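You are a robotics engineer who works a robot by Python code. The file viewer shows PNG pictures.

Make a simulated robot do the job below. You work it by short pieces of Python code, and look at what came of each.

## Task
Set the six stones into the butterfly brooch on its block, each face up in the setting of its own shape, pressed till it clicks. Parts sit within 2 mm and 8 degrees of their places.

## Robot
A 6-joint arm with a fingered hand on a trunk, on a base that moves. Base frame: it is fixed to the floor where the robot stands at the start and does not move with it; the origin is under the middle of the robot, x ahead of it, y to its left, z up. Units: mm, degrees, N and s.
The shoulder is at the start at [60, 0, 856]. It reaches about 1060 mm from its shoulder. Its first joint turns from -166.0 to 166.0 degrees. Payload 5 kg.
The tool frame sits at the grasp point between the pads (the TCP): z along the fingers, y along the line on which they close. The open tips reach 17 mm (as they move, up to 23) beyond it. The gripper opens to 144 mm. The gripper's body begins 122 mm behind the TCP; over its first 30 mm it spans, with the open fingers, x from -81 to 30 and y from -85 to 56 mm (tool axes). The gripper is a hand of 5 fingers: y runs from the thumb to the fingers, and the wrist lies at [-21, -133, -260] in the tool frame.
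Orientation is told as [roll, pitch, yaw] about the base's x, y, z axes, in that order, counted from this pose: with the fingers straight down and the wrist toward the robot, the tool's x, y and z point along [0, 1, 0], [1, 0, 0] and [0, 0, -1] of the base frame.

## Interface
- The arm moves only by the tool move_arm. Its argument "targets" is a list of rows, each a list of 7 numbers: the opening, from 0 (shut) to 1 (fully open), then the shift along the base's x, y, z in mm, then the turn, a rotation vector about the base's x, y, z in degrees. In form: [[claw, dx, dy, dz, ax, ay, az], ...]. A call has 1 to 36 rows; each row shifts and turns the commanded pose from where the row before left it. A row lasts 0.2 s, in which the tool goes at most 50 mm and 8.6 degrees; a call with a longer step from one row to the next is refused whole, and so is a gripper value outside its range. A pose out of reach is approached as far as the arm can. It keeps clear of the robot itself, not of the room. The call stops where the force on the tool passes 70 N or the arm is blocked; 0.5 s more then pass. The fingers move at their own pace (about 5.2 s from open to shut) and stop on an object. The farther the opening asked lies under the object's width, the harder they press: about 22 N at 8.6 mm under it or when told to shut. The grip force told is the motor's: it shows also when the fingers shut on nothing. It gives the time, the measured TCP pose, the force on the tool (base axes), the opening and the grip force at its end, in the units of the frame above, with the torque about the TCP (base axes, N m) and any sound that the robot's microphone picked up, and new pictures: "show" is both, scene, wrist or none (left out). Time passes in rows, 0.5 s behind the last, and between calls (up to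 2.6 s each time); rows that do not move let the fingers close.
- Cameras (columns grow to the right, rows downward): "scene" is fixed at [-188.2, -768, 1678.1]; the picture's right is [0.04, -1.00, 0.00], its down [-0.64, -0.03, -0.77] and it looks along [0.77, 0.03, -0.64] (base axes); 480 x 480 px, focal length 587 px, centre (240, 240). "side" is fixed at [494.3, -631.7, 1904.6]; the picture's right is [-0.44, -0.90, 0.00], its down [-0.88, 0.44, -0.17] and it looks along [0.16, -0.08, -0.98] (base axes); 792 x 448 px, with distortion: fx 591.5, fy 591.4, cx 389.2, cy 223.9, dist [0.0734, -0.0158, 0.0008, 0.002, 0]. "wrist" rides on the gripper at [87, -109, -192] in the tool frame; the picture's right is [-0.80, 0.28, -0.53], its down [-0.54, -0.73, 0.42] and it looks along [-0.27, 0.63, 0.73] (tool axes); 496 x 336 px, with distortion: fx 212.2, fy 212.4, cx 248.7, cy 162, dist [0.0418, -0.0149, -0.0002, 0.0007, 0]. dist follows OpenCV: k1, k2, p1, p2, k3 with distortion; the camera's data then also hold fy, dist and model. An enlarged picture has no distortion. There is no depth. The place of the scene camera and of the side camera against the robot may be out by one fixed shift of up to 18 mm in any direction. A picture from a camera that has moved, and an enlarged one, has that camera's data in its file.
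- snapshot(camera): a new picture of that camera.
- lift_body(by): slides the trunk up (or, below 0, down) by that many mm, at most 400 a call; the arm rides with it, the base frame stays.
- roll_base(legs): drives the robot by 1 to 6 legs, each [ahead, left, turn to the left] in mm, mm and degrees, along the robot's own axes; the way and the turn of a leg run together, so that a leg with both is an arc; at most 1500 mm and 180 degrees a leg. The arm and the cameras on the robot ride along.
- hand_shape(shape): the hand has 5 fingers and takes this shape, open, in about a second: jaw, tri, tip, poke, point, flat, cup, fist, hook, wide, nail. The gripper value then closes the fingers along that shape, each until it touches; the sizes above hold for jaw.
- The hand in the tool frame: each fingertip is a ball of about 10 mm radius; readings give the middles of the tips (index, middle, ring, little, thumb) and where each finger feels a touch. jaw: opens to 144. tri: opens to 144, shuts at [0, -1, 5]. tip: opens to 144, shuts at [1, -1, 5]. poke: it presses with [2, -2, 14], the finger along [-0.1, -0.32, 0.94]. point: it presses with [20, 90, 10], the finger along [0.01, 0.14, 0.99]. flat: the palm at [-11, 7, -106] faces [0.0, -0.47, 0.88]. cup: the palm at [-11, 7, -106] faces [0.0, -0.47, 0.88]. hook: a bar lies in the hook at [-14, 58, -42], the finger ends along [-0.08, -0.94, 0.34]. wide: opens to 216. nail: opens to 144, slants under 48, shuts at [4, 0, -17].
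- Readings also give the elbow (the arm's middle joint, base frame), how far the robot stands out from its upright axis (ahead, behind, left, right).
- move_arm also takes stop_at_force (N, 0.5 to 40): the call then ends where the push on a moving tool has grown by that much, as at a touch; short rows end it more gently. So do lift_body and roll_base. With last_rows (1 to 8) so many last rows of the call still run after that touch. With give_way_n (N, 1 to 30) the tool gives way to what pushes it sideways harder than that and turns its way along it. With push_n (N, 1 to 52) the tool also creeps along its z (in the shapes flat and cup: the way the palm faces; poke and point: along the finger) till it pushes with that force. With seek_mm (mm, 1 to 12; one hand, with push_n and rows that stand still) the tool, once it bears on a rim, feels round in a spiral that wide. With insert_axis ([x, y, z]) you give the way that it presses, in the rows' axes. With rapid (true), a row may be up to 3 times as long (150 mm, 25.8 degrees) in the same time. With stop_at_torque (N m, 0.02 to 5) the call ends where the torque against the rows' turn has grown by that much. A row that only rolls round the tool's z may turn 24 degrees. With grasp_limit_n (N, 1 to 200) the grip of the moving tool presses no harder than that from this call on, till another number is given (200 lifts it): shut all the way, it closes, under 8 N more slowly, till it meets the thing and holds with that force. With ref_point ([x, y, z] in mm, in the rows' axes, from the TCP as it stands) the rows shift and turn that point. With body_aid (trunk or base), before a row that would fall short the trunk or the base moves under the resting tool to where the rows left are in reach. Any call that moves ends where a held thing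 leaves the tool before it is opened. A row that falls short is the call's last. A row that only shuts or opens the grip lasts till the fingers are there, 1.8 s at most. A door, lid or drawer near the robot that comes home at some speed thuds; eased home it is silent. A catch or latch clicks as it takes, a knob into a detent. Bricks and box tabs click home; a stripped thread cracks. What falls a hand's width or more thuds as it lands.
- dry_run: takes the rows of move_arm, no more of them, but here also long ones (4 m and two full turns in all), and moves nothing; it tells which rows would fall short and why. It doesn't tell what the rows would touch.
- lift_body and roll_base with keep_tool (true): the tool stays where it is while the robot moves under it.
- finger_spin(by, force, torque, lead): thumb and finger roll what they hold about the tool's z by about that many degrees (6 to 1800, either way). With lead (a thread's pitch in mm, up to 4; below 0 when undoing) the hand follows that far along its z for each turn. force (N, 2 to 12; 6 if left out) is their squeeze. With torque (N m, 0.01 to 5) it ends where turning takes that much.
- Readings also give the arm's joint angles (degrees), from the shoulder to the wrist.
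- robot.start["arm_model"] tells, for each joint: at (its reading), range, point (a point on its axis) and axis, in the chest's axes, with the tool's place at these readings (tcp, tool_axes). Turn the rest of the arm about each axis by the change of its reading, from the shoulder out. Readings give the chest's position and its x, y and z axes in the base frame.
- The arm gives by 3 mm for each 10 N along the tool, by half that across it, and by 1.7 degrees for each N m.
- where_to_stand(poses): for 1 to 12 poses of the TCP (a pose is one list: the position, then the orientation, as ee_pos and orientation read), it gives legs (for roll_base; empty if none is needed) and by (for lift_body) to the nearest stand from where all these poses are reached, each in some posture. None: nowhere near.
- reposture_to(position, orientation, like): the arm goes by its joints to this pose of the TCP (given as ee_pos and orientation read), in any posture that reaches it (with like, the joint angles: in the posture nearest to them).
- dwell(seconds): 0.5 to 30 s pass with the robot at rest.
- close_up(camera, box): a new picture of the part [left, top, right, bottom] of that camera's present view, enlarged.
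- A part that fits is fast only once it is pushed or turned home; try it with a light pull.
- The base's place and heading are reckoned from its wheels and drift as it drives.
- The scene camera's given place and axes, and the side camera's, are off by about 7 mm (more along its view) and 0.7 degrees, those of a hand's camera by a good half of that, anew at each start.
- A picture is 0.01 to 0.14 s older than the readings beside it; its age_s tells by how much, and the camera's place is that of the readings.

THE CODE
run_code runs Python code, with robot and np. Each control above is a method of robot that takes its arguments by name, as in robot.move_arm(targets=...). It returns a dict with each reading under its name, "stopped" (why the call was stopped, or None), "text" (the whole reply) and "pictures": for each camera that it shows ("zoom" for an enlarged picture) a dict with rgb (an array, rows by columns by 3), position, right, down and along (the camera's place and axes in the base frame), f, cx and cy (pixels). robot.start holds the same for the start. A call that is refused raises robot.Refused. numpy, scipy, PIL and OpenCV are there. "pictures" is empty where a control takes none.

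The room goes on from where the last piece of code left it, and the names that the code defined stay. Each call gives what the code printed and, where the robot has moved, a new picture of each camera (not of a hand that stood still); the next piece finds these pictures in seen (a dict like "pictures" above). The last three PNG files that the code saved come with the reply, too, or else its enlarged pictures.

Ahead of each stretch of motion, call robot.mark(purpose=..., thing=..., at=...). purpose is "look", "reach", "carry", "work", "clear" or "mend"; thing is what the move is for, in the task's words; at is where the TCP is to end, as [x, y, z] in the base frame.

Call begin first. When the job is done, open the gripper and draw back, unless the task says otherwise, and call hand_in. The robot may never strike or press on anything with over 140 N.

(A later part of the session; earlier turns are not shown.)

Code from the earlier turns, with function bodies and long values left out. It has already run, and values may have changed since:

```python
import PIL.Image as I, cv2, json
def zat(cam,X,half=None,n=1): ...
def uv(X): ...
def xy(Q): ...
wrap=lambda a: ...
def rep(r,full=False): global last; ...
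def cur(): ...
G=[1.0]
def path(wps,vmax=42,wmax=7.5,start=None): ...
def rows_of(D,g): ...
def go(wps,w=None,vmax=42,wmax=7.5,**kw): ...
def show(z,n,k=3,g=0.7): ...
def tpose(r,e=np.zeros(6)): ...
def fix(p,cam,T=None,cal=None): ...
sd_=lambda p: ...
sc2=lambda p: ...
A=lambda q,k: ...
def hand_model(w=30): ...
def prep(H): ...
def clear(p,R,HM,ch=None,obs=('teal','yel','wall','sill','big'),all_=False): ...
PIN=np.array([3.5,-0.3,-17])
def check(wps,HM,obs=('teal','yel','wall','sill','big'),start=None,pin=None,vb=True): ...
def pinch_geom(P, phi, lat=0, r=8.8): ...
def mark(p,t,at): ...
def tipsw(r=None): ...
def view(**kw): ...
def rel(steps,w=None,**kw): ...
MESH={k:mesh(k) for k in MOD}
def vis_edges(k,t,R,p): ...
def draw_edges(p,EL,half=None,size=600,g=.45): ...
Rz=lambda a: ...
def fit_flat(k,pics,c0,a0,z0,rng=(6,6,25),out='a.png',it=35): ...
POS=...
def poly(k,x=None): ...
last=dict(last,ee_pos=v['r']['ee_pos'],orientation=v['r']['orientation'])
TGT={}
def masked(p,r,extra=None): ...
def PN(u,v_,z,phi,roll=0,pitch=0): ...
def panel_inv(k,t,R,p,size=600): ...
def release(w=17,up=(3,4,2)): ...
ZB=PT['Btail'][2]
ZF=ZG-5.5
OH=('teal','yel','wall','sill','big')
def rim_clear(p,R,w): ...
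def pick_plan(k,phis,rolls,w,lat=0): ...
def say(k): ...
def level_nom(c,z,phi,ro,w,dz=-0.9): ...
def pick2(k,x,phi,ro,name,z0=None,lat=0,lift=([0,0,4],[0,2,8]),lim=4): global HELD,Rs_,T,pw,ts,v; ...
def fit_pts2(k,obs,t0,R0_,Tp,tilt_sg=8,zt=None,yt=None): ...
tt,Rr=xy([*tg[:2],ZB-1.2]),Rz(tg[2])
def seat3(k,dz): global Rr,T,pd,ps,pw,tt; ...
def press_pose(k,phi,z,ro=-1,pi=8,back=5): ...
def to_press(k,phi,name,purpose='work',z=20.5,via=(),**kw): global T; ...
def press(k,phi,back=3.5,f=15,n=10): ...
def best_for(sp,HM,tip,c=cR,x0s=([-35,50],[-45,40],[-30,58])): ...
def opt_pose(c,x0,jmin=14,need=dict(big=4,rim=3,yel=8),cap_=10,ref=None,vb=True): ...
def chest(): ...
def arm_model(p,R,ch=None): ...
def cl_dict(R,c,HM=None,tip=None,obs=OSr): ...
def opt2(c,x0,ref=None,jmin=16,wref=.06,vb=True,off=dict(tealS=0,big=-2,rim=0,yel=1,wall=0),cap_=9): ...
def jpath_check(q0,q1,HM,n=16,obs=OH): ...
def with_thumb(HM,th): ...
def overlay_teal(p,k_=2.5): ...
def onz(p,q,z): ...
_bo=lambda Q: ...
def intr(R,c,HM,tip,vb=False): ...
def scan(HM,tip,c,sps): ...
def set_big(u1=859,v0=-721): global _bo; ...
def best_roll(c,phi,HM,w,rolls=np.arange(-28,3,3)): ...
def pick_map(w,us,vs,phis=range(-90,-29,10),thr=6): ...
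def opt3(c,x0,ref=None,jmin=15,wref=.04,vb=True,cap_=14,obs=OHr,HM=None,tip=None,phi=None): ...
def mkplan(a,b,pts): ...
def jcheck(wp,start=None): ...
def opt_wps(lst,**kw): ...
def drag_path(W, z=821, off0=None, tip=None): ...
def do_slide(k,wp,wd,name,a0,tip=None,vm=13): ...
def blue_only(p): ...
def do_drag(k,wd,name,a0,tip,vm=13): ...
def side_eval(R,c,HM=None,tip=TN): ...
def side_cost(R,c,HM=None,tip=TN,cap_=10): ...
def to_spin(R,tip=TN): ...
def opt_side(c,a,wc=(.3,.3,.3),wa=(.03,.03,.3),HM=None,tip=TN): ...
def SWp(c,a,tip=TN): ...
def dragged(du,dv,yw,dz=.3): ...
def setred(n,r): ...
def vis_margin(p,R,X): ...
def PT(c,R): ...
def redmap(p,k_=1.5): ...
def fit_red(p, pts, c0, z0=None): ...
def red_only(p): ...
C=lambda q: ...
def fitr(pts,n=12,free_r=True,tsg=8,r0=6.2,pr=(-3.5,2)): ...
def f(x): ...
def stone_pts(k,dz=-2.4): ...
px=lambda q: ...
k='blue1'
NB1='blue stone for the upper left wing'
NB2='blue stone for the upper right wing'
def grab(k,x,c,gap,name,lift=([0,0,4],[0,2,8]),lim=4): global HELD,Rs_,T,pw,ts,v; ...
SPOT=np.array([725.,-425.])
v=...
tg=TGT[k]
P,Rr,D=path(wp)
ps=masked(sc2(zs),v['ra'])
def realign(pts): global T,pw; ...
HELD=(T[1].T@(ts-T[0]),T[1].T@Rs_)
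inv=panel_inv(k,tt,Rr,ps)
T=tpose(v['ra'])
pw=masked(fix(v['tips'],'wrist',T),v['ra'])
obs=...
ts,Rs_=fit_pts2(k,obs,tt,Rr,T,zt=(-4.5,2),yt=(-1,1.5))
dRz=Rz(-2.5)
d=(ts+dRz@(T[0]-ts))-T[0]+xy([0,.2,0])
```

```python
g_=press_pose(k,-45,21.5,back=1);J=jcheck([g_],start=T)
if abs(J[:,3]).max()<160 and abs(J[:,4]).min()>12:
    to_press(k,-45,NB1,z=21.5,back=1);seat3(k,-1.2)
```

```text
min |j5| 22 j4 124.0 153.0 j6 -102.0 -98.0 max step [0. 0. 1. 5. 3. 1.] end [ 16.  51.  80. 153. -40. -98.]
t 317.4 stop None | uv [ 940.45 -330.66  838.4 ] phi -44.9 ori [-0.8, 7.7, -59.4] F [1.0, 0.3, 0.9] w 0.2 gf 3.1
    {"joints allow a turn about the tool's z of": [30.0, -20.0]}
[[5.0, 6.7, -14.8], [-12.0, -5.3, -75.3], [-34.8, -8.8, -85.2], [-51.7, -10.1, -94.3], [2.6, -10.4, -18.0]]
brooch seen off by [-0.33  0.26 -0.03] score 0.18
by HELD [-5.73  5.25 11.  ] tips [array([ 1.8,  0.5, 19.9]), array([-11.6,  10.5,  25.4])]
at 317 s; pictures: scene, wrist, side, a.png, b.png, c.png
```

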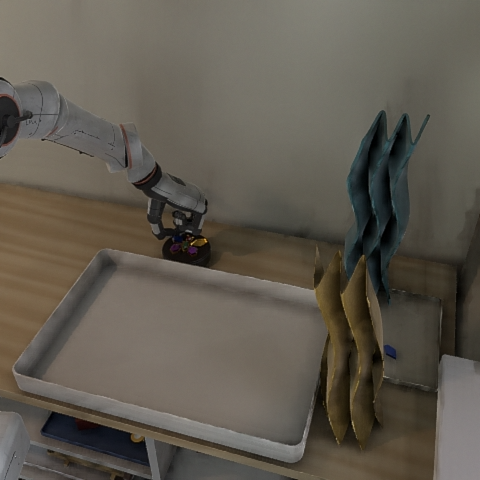

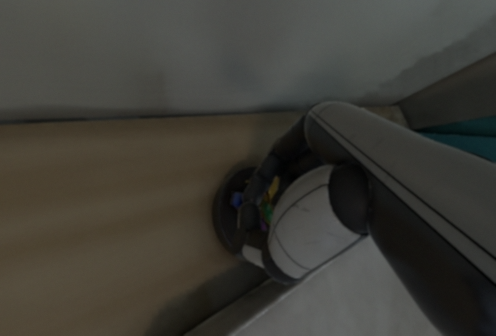

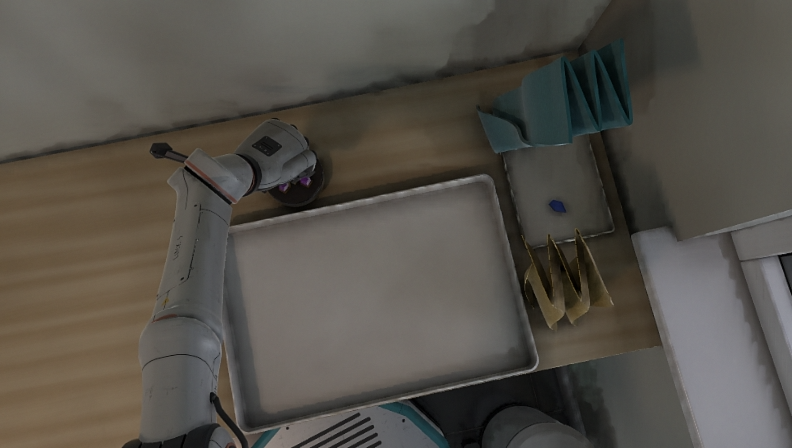

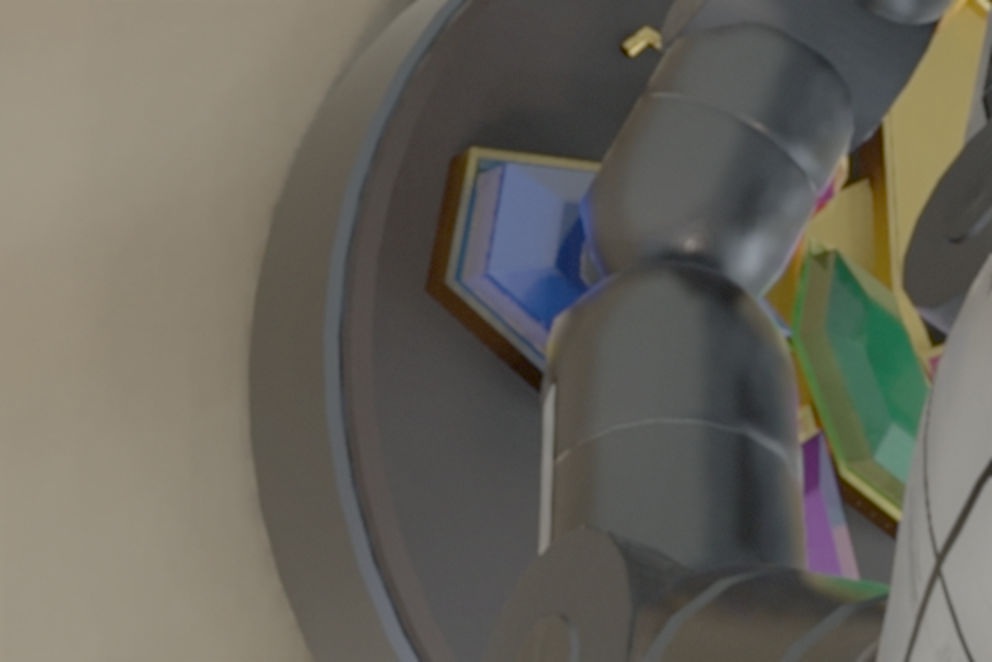

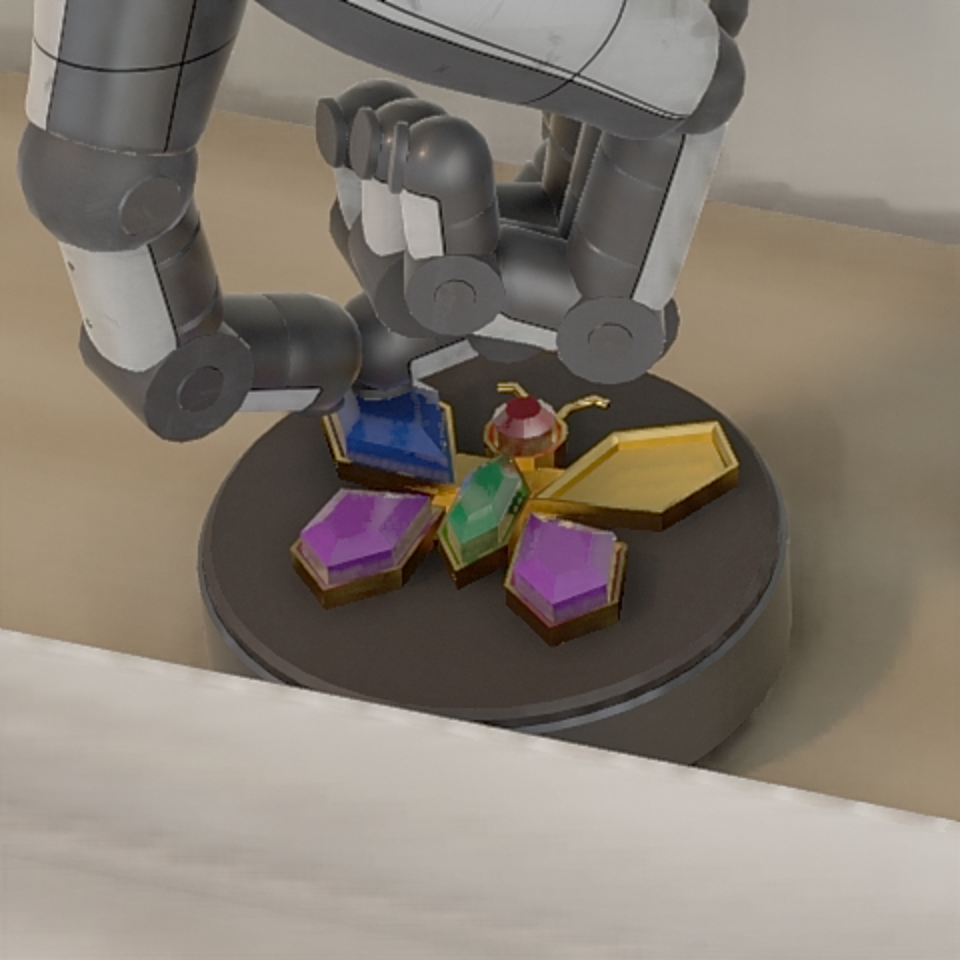

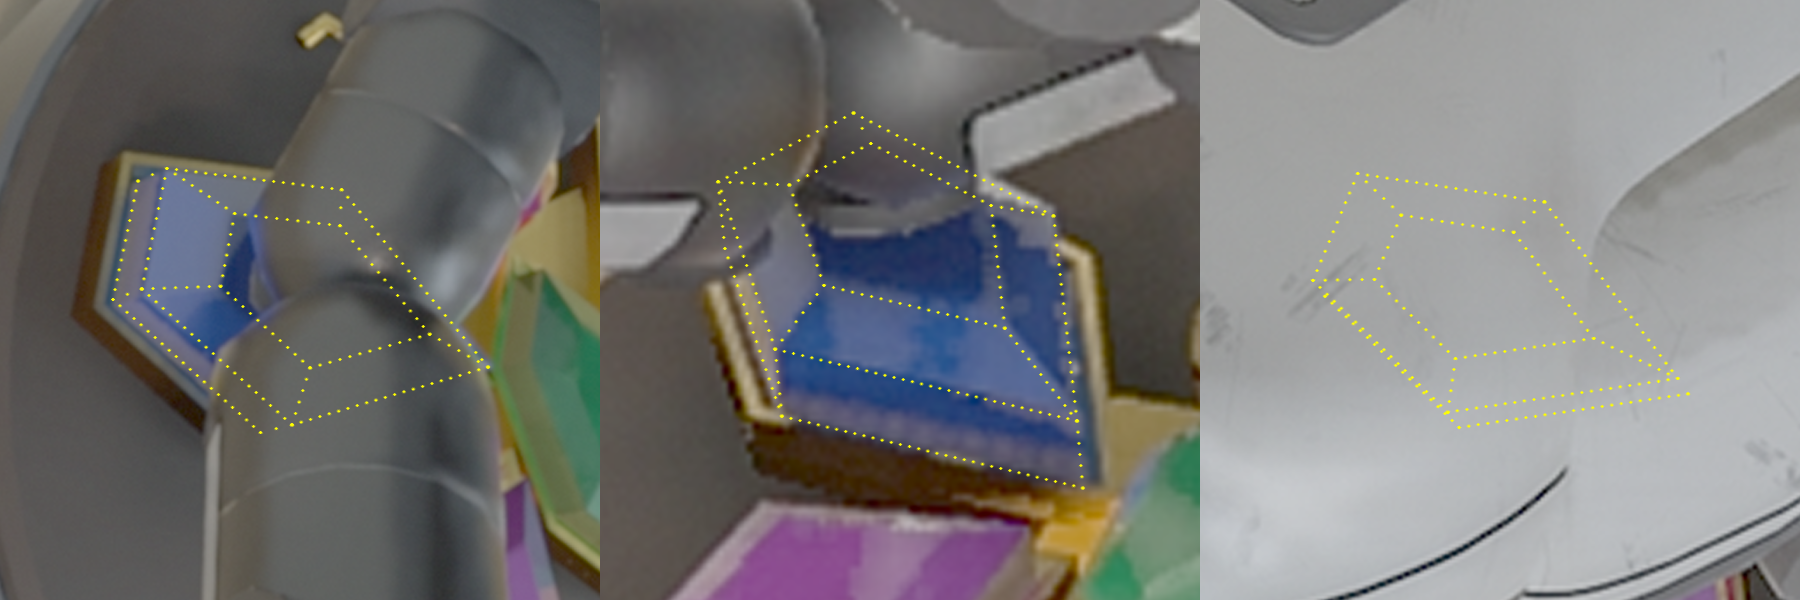

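```python
press(k,-45,back=.7);print('contact',uv(T[0]+T[1]@np.array(last['touch'][0]))-[*tg[:2],ZB] if last.get('touch') else None)
```

```text
corr [-1.26 -1.02]
t 320.3 stop stopped in row 11: the force on the tool changed by as much as was asked; the commanded pose now lies on the row's line, as far along as the tool got | uv [ 940.86 -333.45  832.9 ] phi -44.8 ori [-0.6, 7.6, -59.3] F [-1.5, -1.8, 4.4] w 0.2 gf 3.1
    {'touch': [[9.1, 5.9, -9.1], None, None, None, None], "joints allow a turn about the tool's z of": [30.0, -20.0], 'heard': 'snap', 'stopped in row 11': "the force on the tool changed by as much as was asked; the commanded pose now lies on the row's line, as far along as the tool got"}
brooch seen off by [-0.43  0.44  0.54] score 0.19
by HELD [-4.74  2.2   6.18] tips [array([ 3.6, -2.5, 17.9]), array([-11.8,   9.1,  22. ])]
contact [4.45 1.35 9.52]
at 320 s; pictures: scene, wrist, side, a.png, b.png, c.png
```

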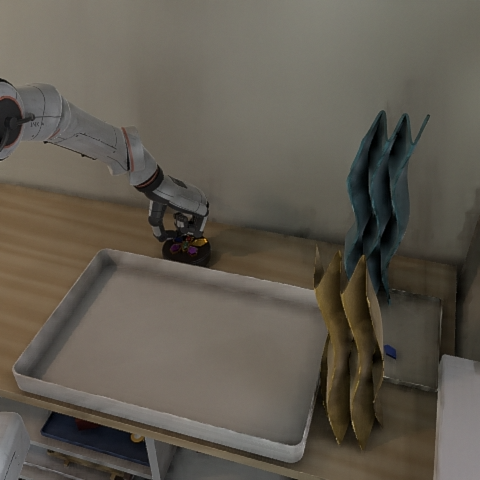

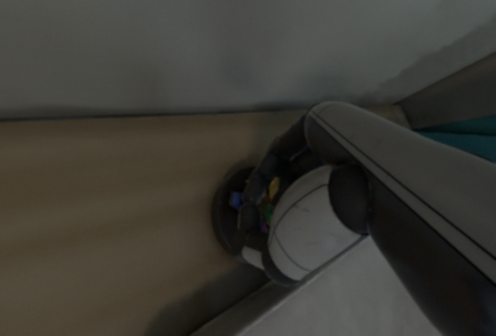

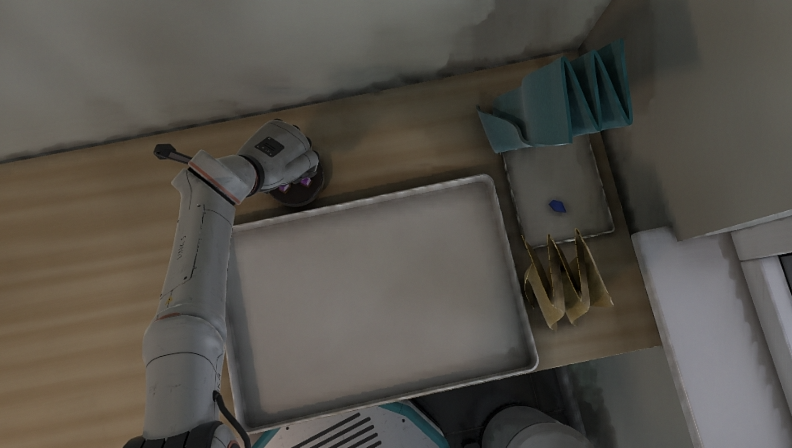

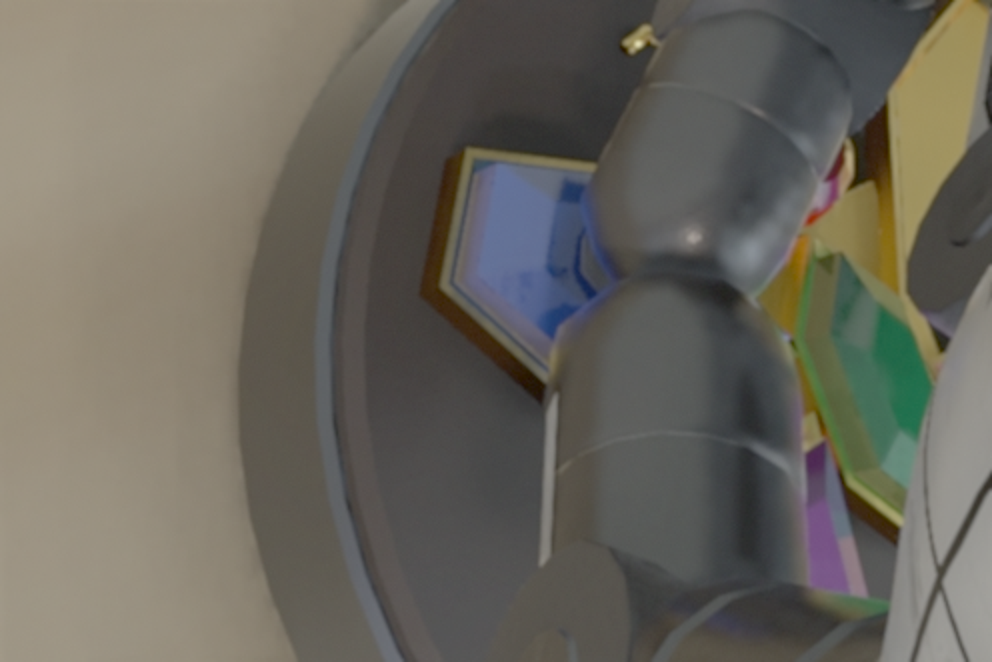

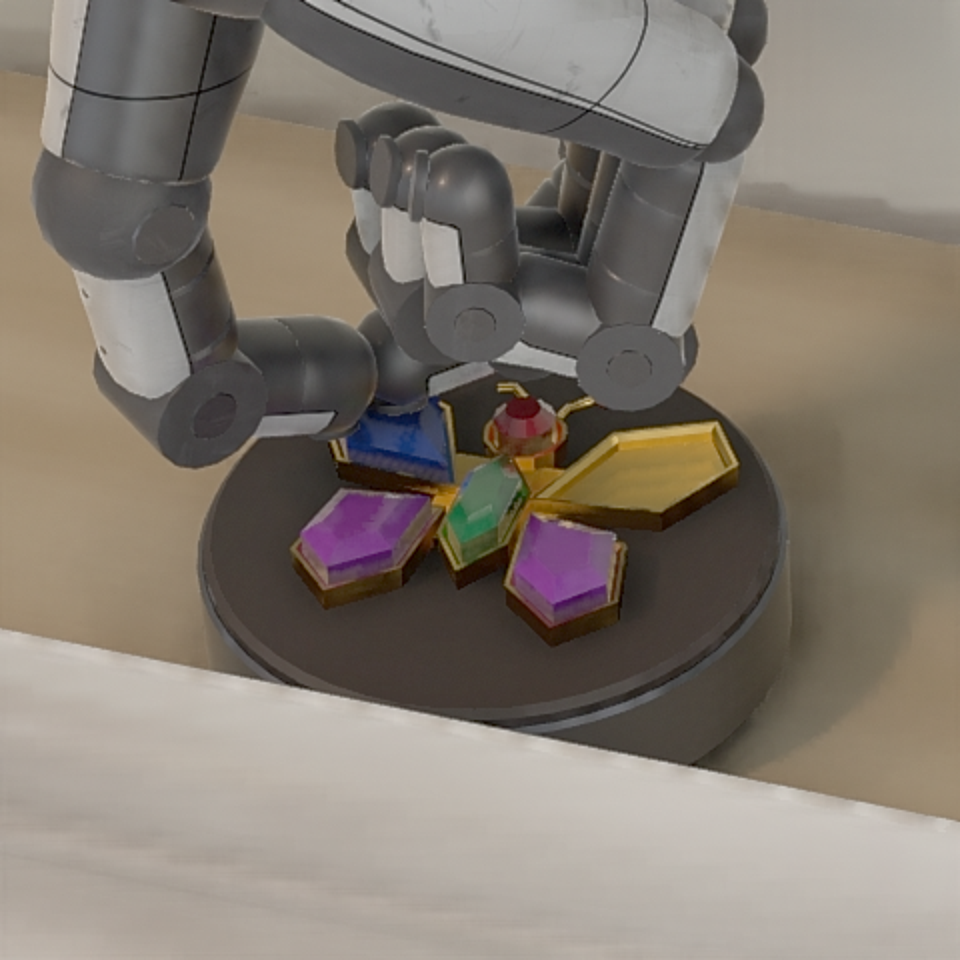

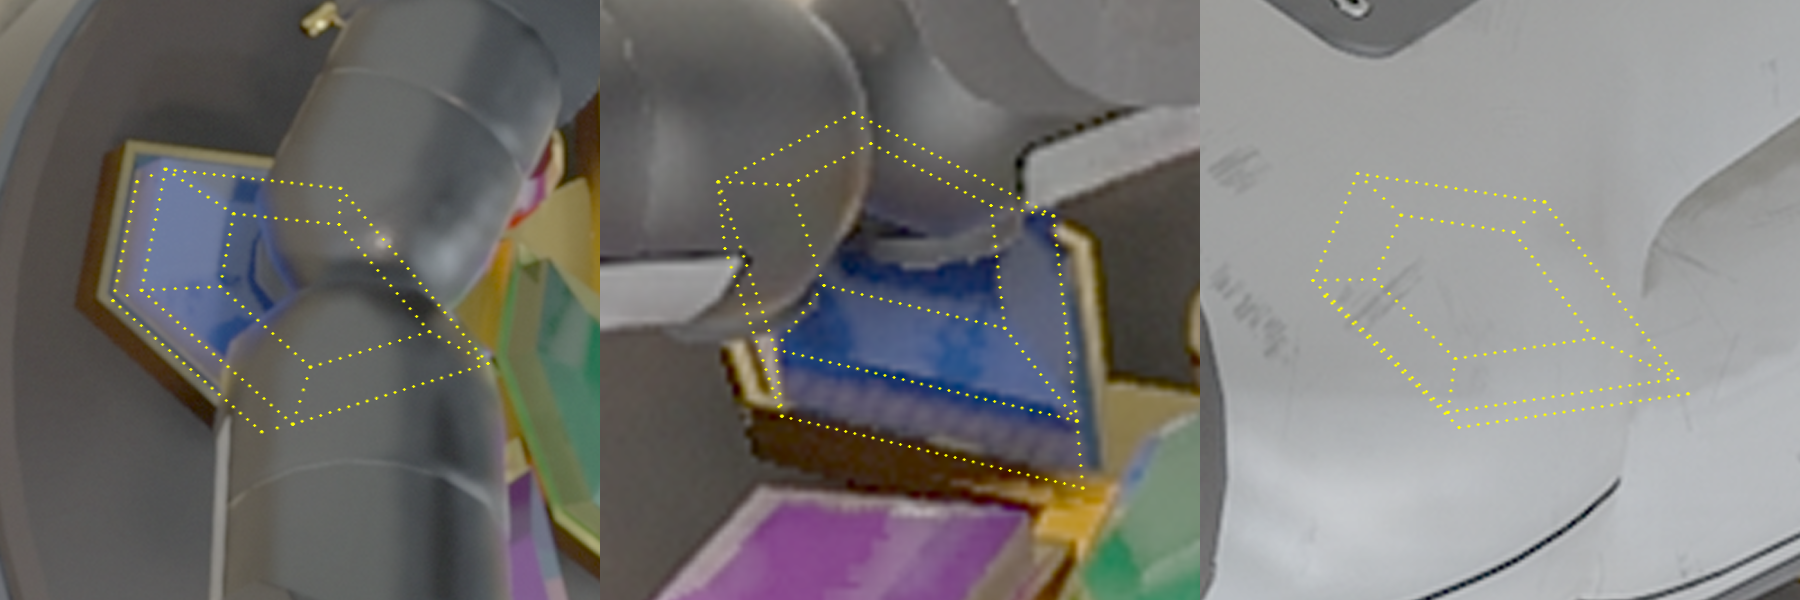

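```python
k='blue2';tg=TGT[k];W=26;HM=prep(hand_model(W))
p_=sd_(zat('side',xy([*POS[k][:2],806]),n=3));x=fit_flat(k,[p_],POS[k][:2],POS[k][2],ZF,(4,4,8),out='a.png')
pick_plan(k,(-64,),(-16,-19,-22,-25),W)
phi,ro=wrap(x[2]-14.9),-21
c,gap,ang=pinch_geom(poly(k,x+[1.5,1.5,0]),phi);hov=level_nom(c,ZF+23,phi,ro,W)
p,R=cur();ph_=uv(hov[0]+hov[1]@PIN)
wp=[(p+[0,0,14],R),PN(900,-410,884,-58,-4,3),PN(780,-660,892,-67,-16,0),(xy([ph_[0]-3,ph_[1]+45,870])-hov[1]@PIN,hov[1]),hov]
check(wp,HM,obs=OH,pin=PIN);J=jcheck(wp)
P,Rr,D=path(wp,8,2);print(min(rim_clear(a,b,W) for a,b in zip(P,Rr)),len(path(wp)[2]))
```

```text
blue2 uv,angle [ 776.37 -835.91  -47.44] score 0.53
-64 -16 (-11.6, 'yel:arm') rim 18.4 | place phi -153 (-99, 'ik') None [[-5.5, 0.0, 21.2, 0.0], [-0.2, 3.0, 13.4, 4.1]]
-64 -19 (-2.0, 'yel:arm') rim 18.2 | place phi -153 (-99, 'ik') None [[-5.5, 0.0, 21.2, 0.0], [-0.2, 3.0, 13.4, 4.1]]
-64 -22 (7.5, 'yel:arm') rim 18.0 | place phi -153 (-99, 'ik') None [[-5.5, 0.0, 21.2, 0.0], [-0.2, 3.0, 13.4, 4.1]]
-64 -25 (11.7, 'teal:arm') rim 17.7 | place phi -153 (-99, 'ik') None [[-5.5, 0.0, 21.2, 0.0], [-0.2, 3.0, 13.4, 4.1]]
    (2.1, 'yel:arm', array([ 778., -835.,  829.]))
    (3.8, 'teal:palm', array([ 777., -719.,  887.]))
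    (25.1, 'big:thumb', array([ 776., -753.,  880.]))
    (49.7, 'sill:rest', array([ 778., -835.,  829.]))
min |j5| 39 j4 133.0 153.0 j6 -109.0 -79.0 max step [1. 3. 3. 2. 2. 5.] end [  52.   65.   62.  134.  -44. -109.]
25.504585686681466 18
at 320 s; pictures: a.png
```

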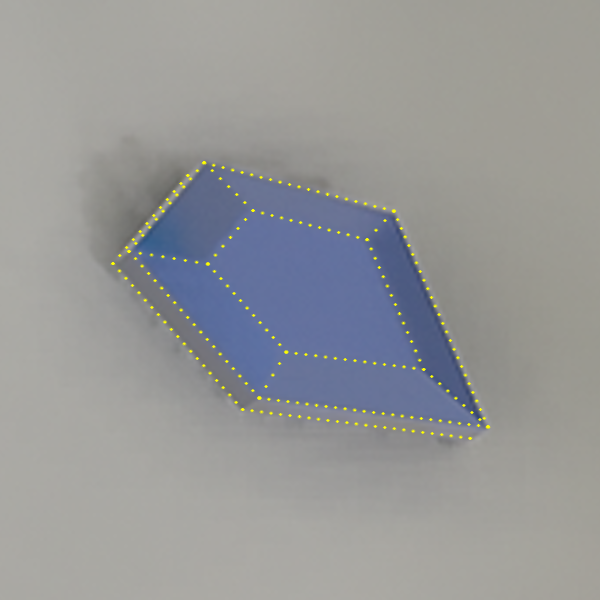

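```python
POS[k]=x;phi,ro=-65,-23.5
c,gap,ang=pinch_geom(poly(k,x+[1.5,1.5,0]),phi);hov=level_nom(c,ZF+23,phi,ro,W);ph_=uv(hov[0]+hov[1]@PIN);print(clear(*hov,HM,obs=OH,all_=True)[:3],ang)
res=[]
for u1,u2,f1,f2,r1,r2 in [(760,762,-70,-68,-15,-20),(770,770,-72,-70,-12,-18),(755,758,-68,-66,-15,-21),(765,766,-70,-68,-10,-19),(750,755,-72,-70,-14,-20)]:
    wp_=[(p+[0,0,14],R),PN(895,-410,884,-58,-4,3),PN(u1,-660,890,f1,r1,0),PN(u2,ph_[1]+50,871,f2,r2,0),hov]
    w_=check(wp_,HM,obs=OH,pin=PIN,vb=False);res.append((min(a[0] for a in w_.values()),wp_));print((u1,u2,f1,f2,r1,r2),[(a[0],a[1],a[2].tolist()) for a in sorted(w_.values(),key=lambda a:a[0])[:3]])
wp=max(res,key=lambda a:a[0])[1];J=jcheck(wp)
```

```text
[(10.0, 'teal:arm'), (14.0, 'yel:arm'), (43.5, 'big:thumb')] [[-9.2, 0.0, 21.2, 0.0], [2.7, 3.0, 12.5, 5.0]]
(760, 762, -70, -68, -15, -20) [(10.0, 'teal:arm', [778.0, -835.0, 829.0]), (14.0, 'yel:arm', [778.0, -835.0, 829.0]), (24.3, 'big:thumb', [761.0, -753.0, 879.0])]
(770, 770, -72, -70, -12, -18) [(10.0, 'teal:arm', [778.0, -835.0, 829.0]), (14.0, 'yel:arm', [778.0, -835.0, 829.0]), (24.1, 'big:thumb', [770.0, -752.0, 879.0])]
(755, 758, -68, -66, -15, -21) [(10.0, 'teal:arm', [778.0, -835.0, 829.0]), (14.0, 'yel:arm', [778.0, -835.0, 829.0]), (24.2, 'big:thumb', [757.0, -747.0, 880.0])]
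(765, 766, -70, -68, -10, -19) [(10.0, 'teal:arm', [778.0, -835.0, 829.0]), (14.0, 'yel:arm', [778.0, -835.0, 829.0]), (24.3, 'big:thumb', [765.0, -753.0, 879.0])]
(750, 755, -72, -70, -14, -20) [(9.1, 'yel:palm', [750.0, -679.0, 889.0]), (10.0, 'teal:arm', [778.0, -835.0, 829.0]), (24.0, 'big:thumb', [753.0, -748.0, 880.0])]
min |j5| 39 j4 134.0 153.0 j6 -107.0 -76.0 max step [1. 3. 4. 3. 1. 5.] end [  51.   67.   58.  136.  -50. -107.]
at 320 s; pictures: none, as the robot has not moved
```

```python
wp=res[3][1]
mark('reach',NB2,hov[0]-[0,0,11])
P,Rr,D=path(wp);rows=rows_of(D,W/144);rows[0][0]=0.;G[0]=W/144
rep(robot.move_arm(targets=rows));print(last['fingertips'],tipsw())
v=view();show(v['tips'],'a.png',2,.45)
x=fit_flat(k,[masked(fix(v['tips'],'wrist',tpose(v['r'])),v['r'])],POS[k][:2],POS[k][2],ZF,(5,5,8),out='c.png')
show(zat('side',[841,-598,803],n=2),'b.png',1.5,.6)
```

```text
t 324.9 stop None | uv [ 767.94 -839.05  812.5 ] phi -65.0 ori [-23.9, -0.9, -79.5] F [0.9, 0.9, 0.3] w 27.9 gf 0.0
    {"joints allow a turn about the tool's z of": [30.0, -30.0]}
[[2.9, 25.2, -15.5], [-12.2, -5.0, -66.9], [-35.6, -9.7, -78.3], [-52.6, -12.2, -86.8], [3.0, -23.5, -17.6]] [array([ 786.6 , -857.93,  825.89]), array([ 766.86, -813.37,  827.  ])]
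blue2 uv,angle [ 777.8  -834.19  -48.29] score 0.41
at 325 s; pictures: scene, wrist, side, a.png, c.png, b.png
```

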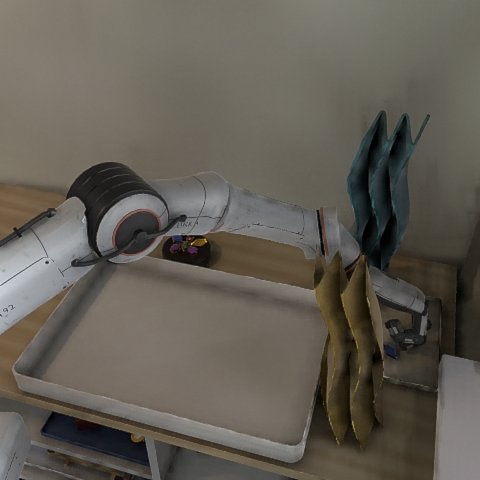

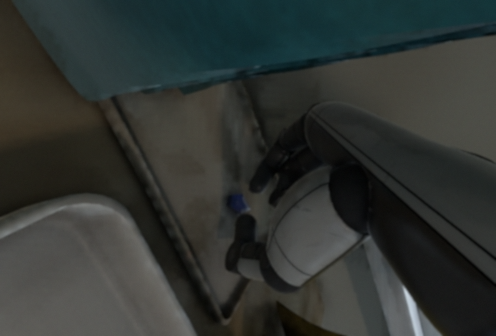

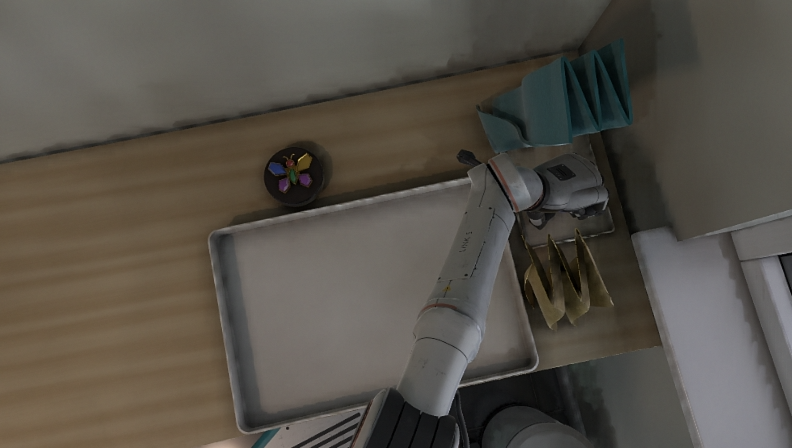

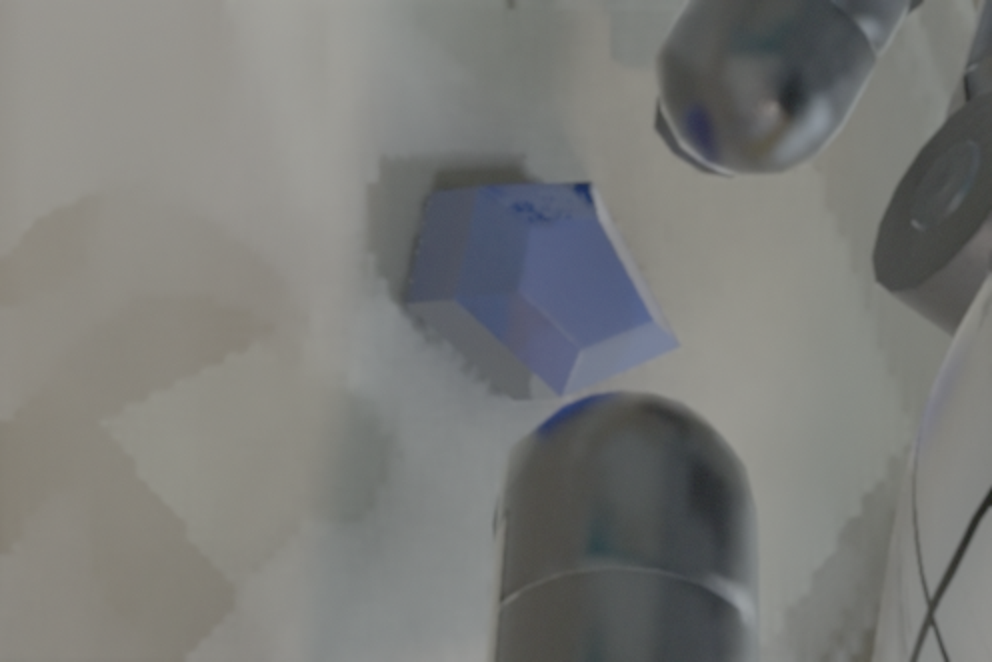

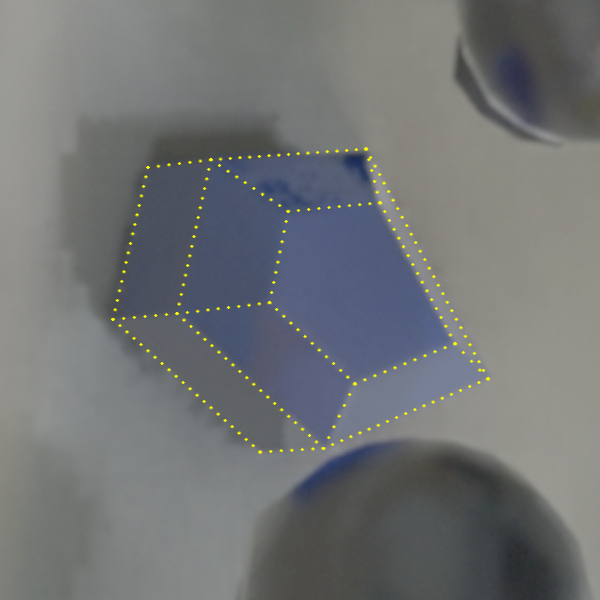

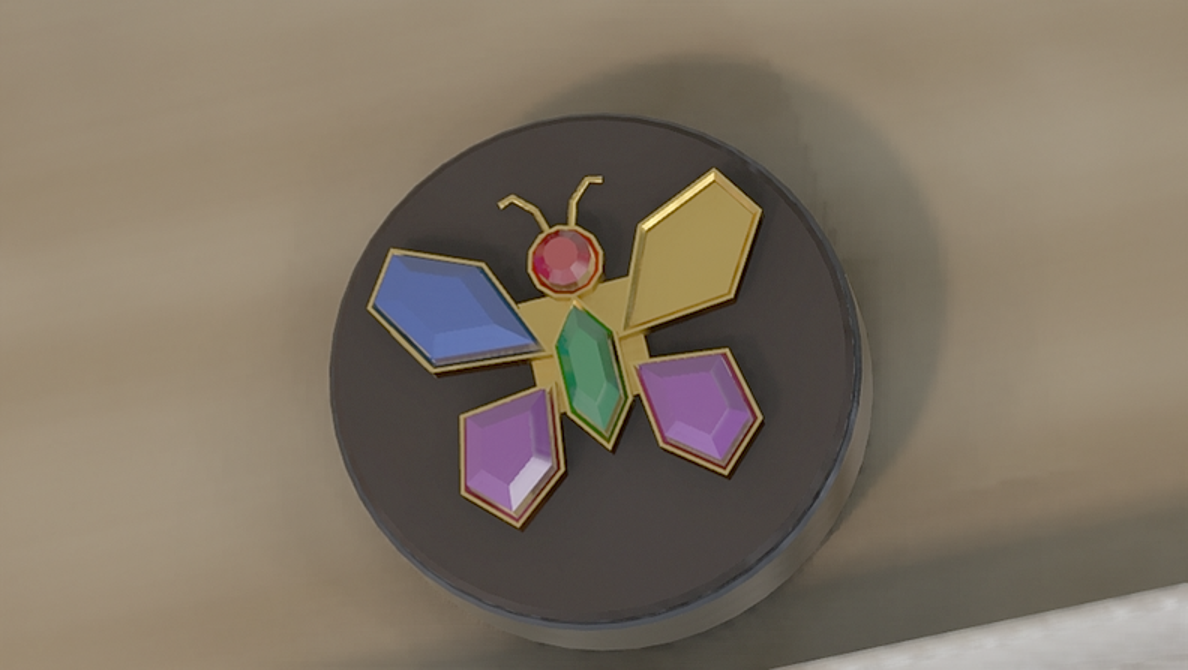

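```python
DEST=[*SPOT,801]
pick2(k,x,-64.5,-23,NB2,lat=2.8)
```

```text
t 327.2 stop stopped in row 9: the force on the tool changed by as much as was asked; the commanded pose now lies on the row's line, as far along as the tool got | uv [ 773.93 -838.22  802.6 ] phi -63.4 ori [-22.9, -1.3, -77.9] F [0.7, 0.6, 0.7] w 28.4 gf 0.0
    {'touch': [None, None, None, None, [11.0, -16.9, -7.2]], "joints allow a turn about the tool's z of": [40.0, -30.0], 'stopped in row 9': "the force on the tool changed by as much as was asked; the commanded pose now lies on the row's line, as far along as the tool got"}
[array([ 792.38, -855.59,  816.61]), array([ 771.85, -812.61,  817.11])]
t 328.9 stop None | uv [ 774.05 -838.3   802.9 ] phi -63.4 ori [-22.9, -1.3, -77.9] F [0.3, 0.4, 0.5] w 14.9 gf 4.0
    {'mean force': [-0.02, -0.56, 0.57], 'touch': [[2.8, 10.3, -6.3], None, None, None, [-0.2, -10.2, -9.8]], "joints allow a turn about the tool's z of": [40.0, -30.0]}
[[4.2, 16.9, -16.5], [-12.2, -6.2, -73.9], [-35.1, -10.5, -85.0], [-50.3, -9.6, -93.0], [3.1, -18.2, -18.5]] expected gap 17.6
t 329.8 stop None | uv [ 773.92 -835.02  815.3 ] phi -63.2 ori [-22.9, -1.4, -77.7] F [-0.2, -0.5, 0.7] w 14.5 gf 2.2
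    {'touch': [[2.0, 11.2, -6.6], None, None, None, [-0.5, -9.5, -8.2]], "joints allow a turn about the tool's z of": [40.0, -30.0]}
held blue2 [-1.56 -0.42 -0.68] score 0.31
held blue2 [-0.27  0.44 -0.7   3.88  3.21] score 0.33
HELD [ 4.   -1.61 -4.99]
at 330 s; pictures: scene, wrist, side, b.png, a.png
```

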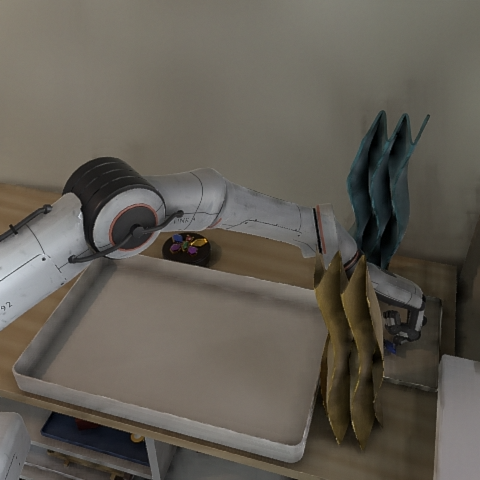

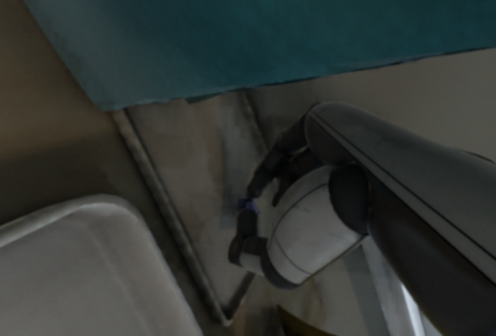

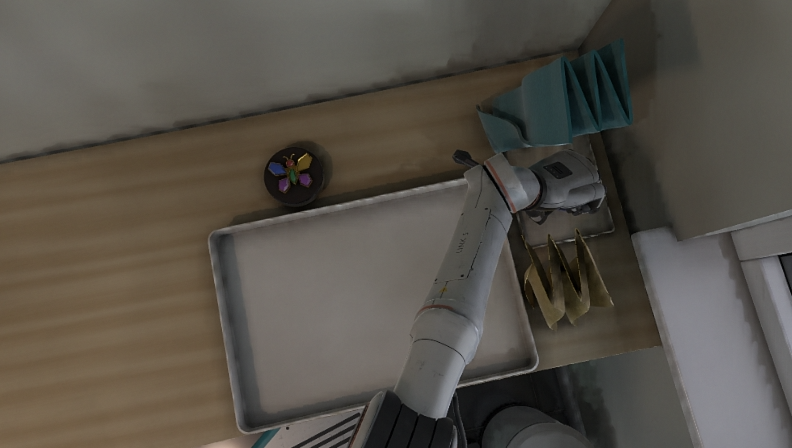

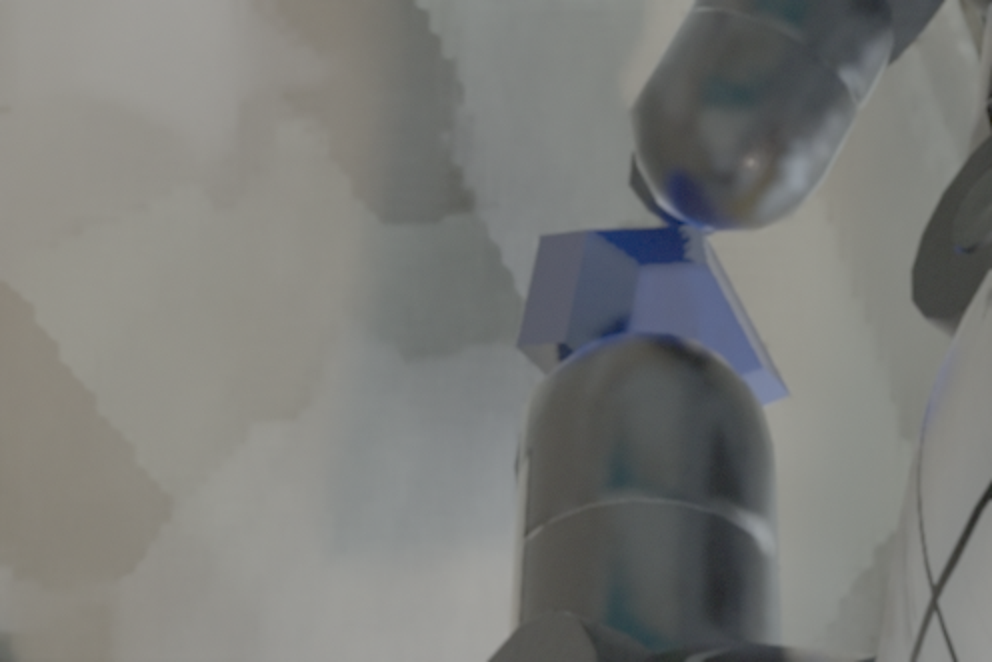

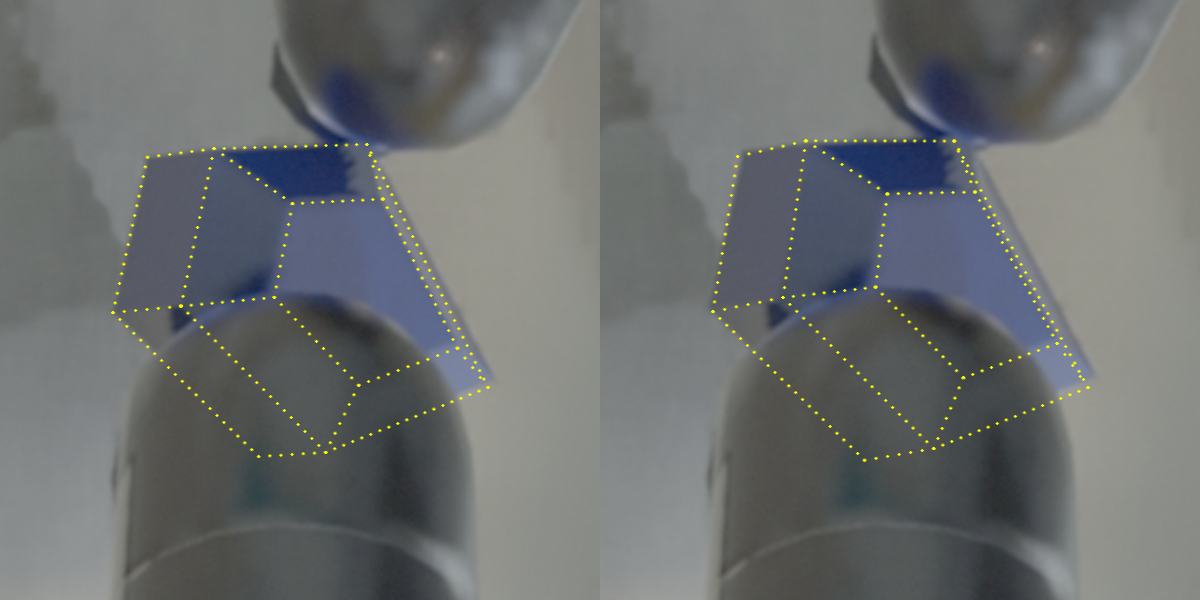

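```python
p,R=cur();pn=uv(p+R@PIN);HM=prep(hand_model(15))
wp=[PN(767,pn[1]+48,872,-67,-20,0),PN(762,-660,890,-72,-16,0),PN(738,-510,872,-84,-17,0),PN(*SPOT,829,-92,-18,-1)]
w_=check(wp,HM,obs=('teal','yel'),pin=PIN);J=jcheck(wp);P,Rr,D=path(wp,38);dr=robot.dry_run(targets=rows_of(D,0))['text'];print(len(D),dr)
if dr.startswith('every') and min(a[0] for a in w_.values())>5:
    go(wp,vmax=38);print(last['fingertips'])
    v=view();T=tpose(v['r']);pw=masked(fix(v['tips'],'wrist',T),v['r']);show(v['tips'],'a.png',2,.45)
    X=T[0]+T[1]@HELD[0];print(uv(X));zs=zat('scene',X,n=2);show(zs,'b.png',2,.6);ps=sc2(zs)
```

```text
(11.2, 'teal:palm', array([ 779., -822.,  839.]))
    (16.4, 'yel:arm', array([ 782., -830.,  830.]))
min |j5| 48 j4 134.0 157.0 j6 -107.0 -46.0 max step [2. 3. 4. 2. 2. 3.] end [ 17.  46.  97. 157. -74. -46.]
13 every row is in reach
fingertips at the last pose, as now bent (base frame): [[589.0, -611.0, 828.0], [599.0, -589.0, 889.0], [583.0, -580.0, 907.0], [570.0, -575.0, 919.0], [599.0, -577.0, 829.0]]
t 333.1 stop None | uv [ 716.39 -424.04  813.5 ] phi -92.0 ori [-17.9, -1.0, -106.5] F [-0.8, 0.4, -0.6] w 13.7 gf 2.6
    {'touch': [[1.5, 11.5, -7.2], None, None, None, [-1.9, -10.1, -7.4]], "joints allow a turn about the tool's z of": [10.0, -60.0]}
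[[4.3, 16.3, -16.0], [-12.8, -5.1, -77.5], [-36.2, -7.8, -88.3], [-51.5, -9.3, -95.8], [3.1, -18.2, -18.5]]
[ 721.59 -421.65  817.09]
at 333 s; pictures: scene, wrist, side, a.png, b.png
```

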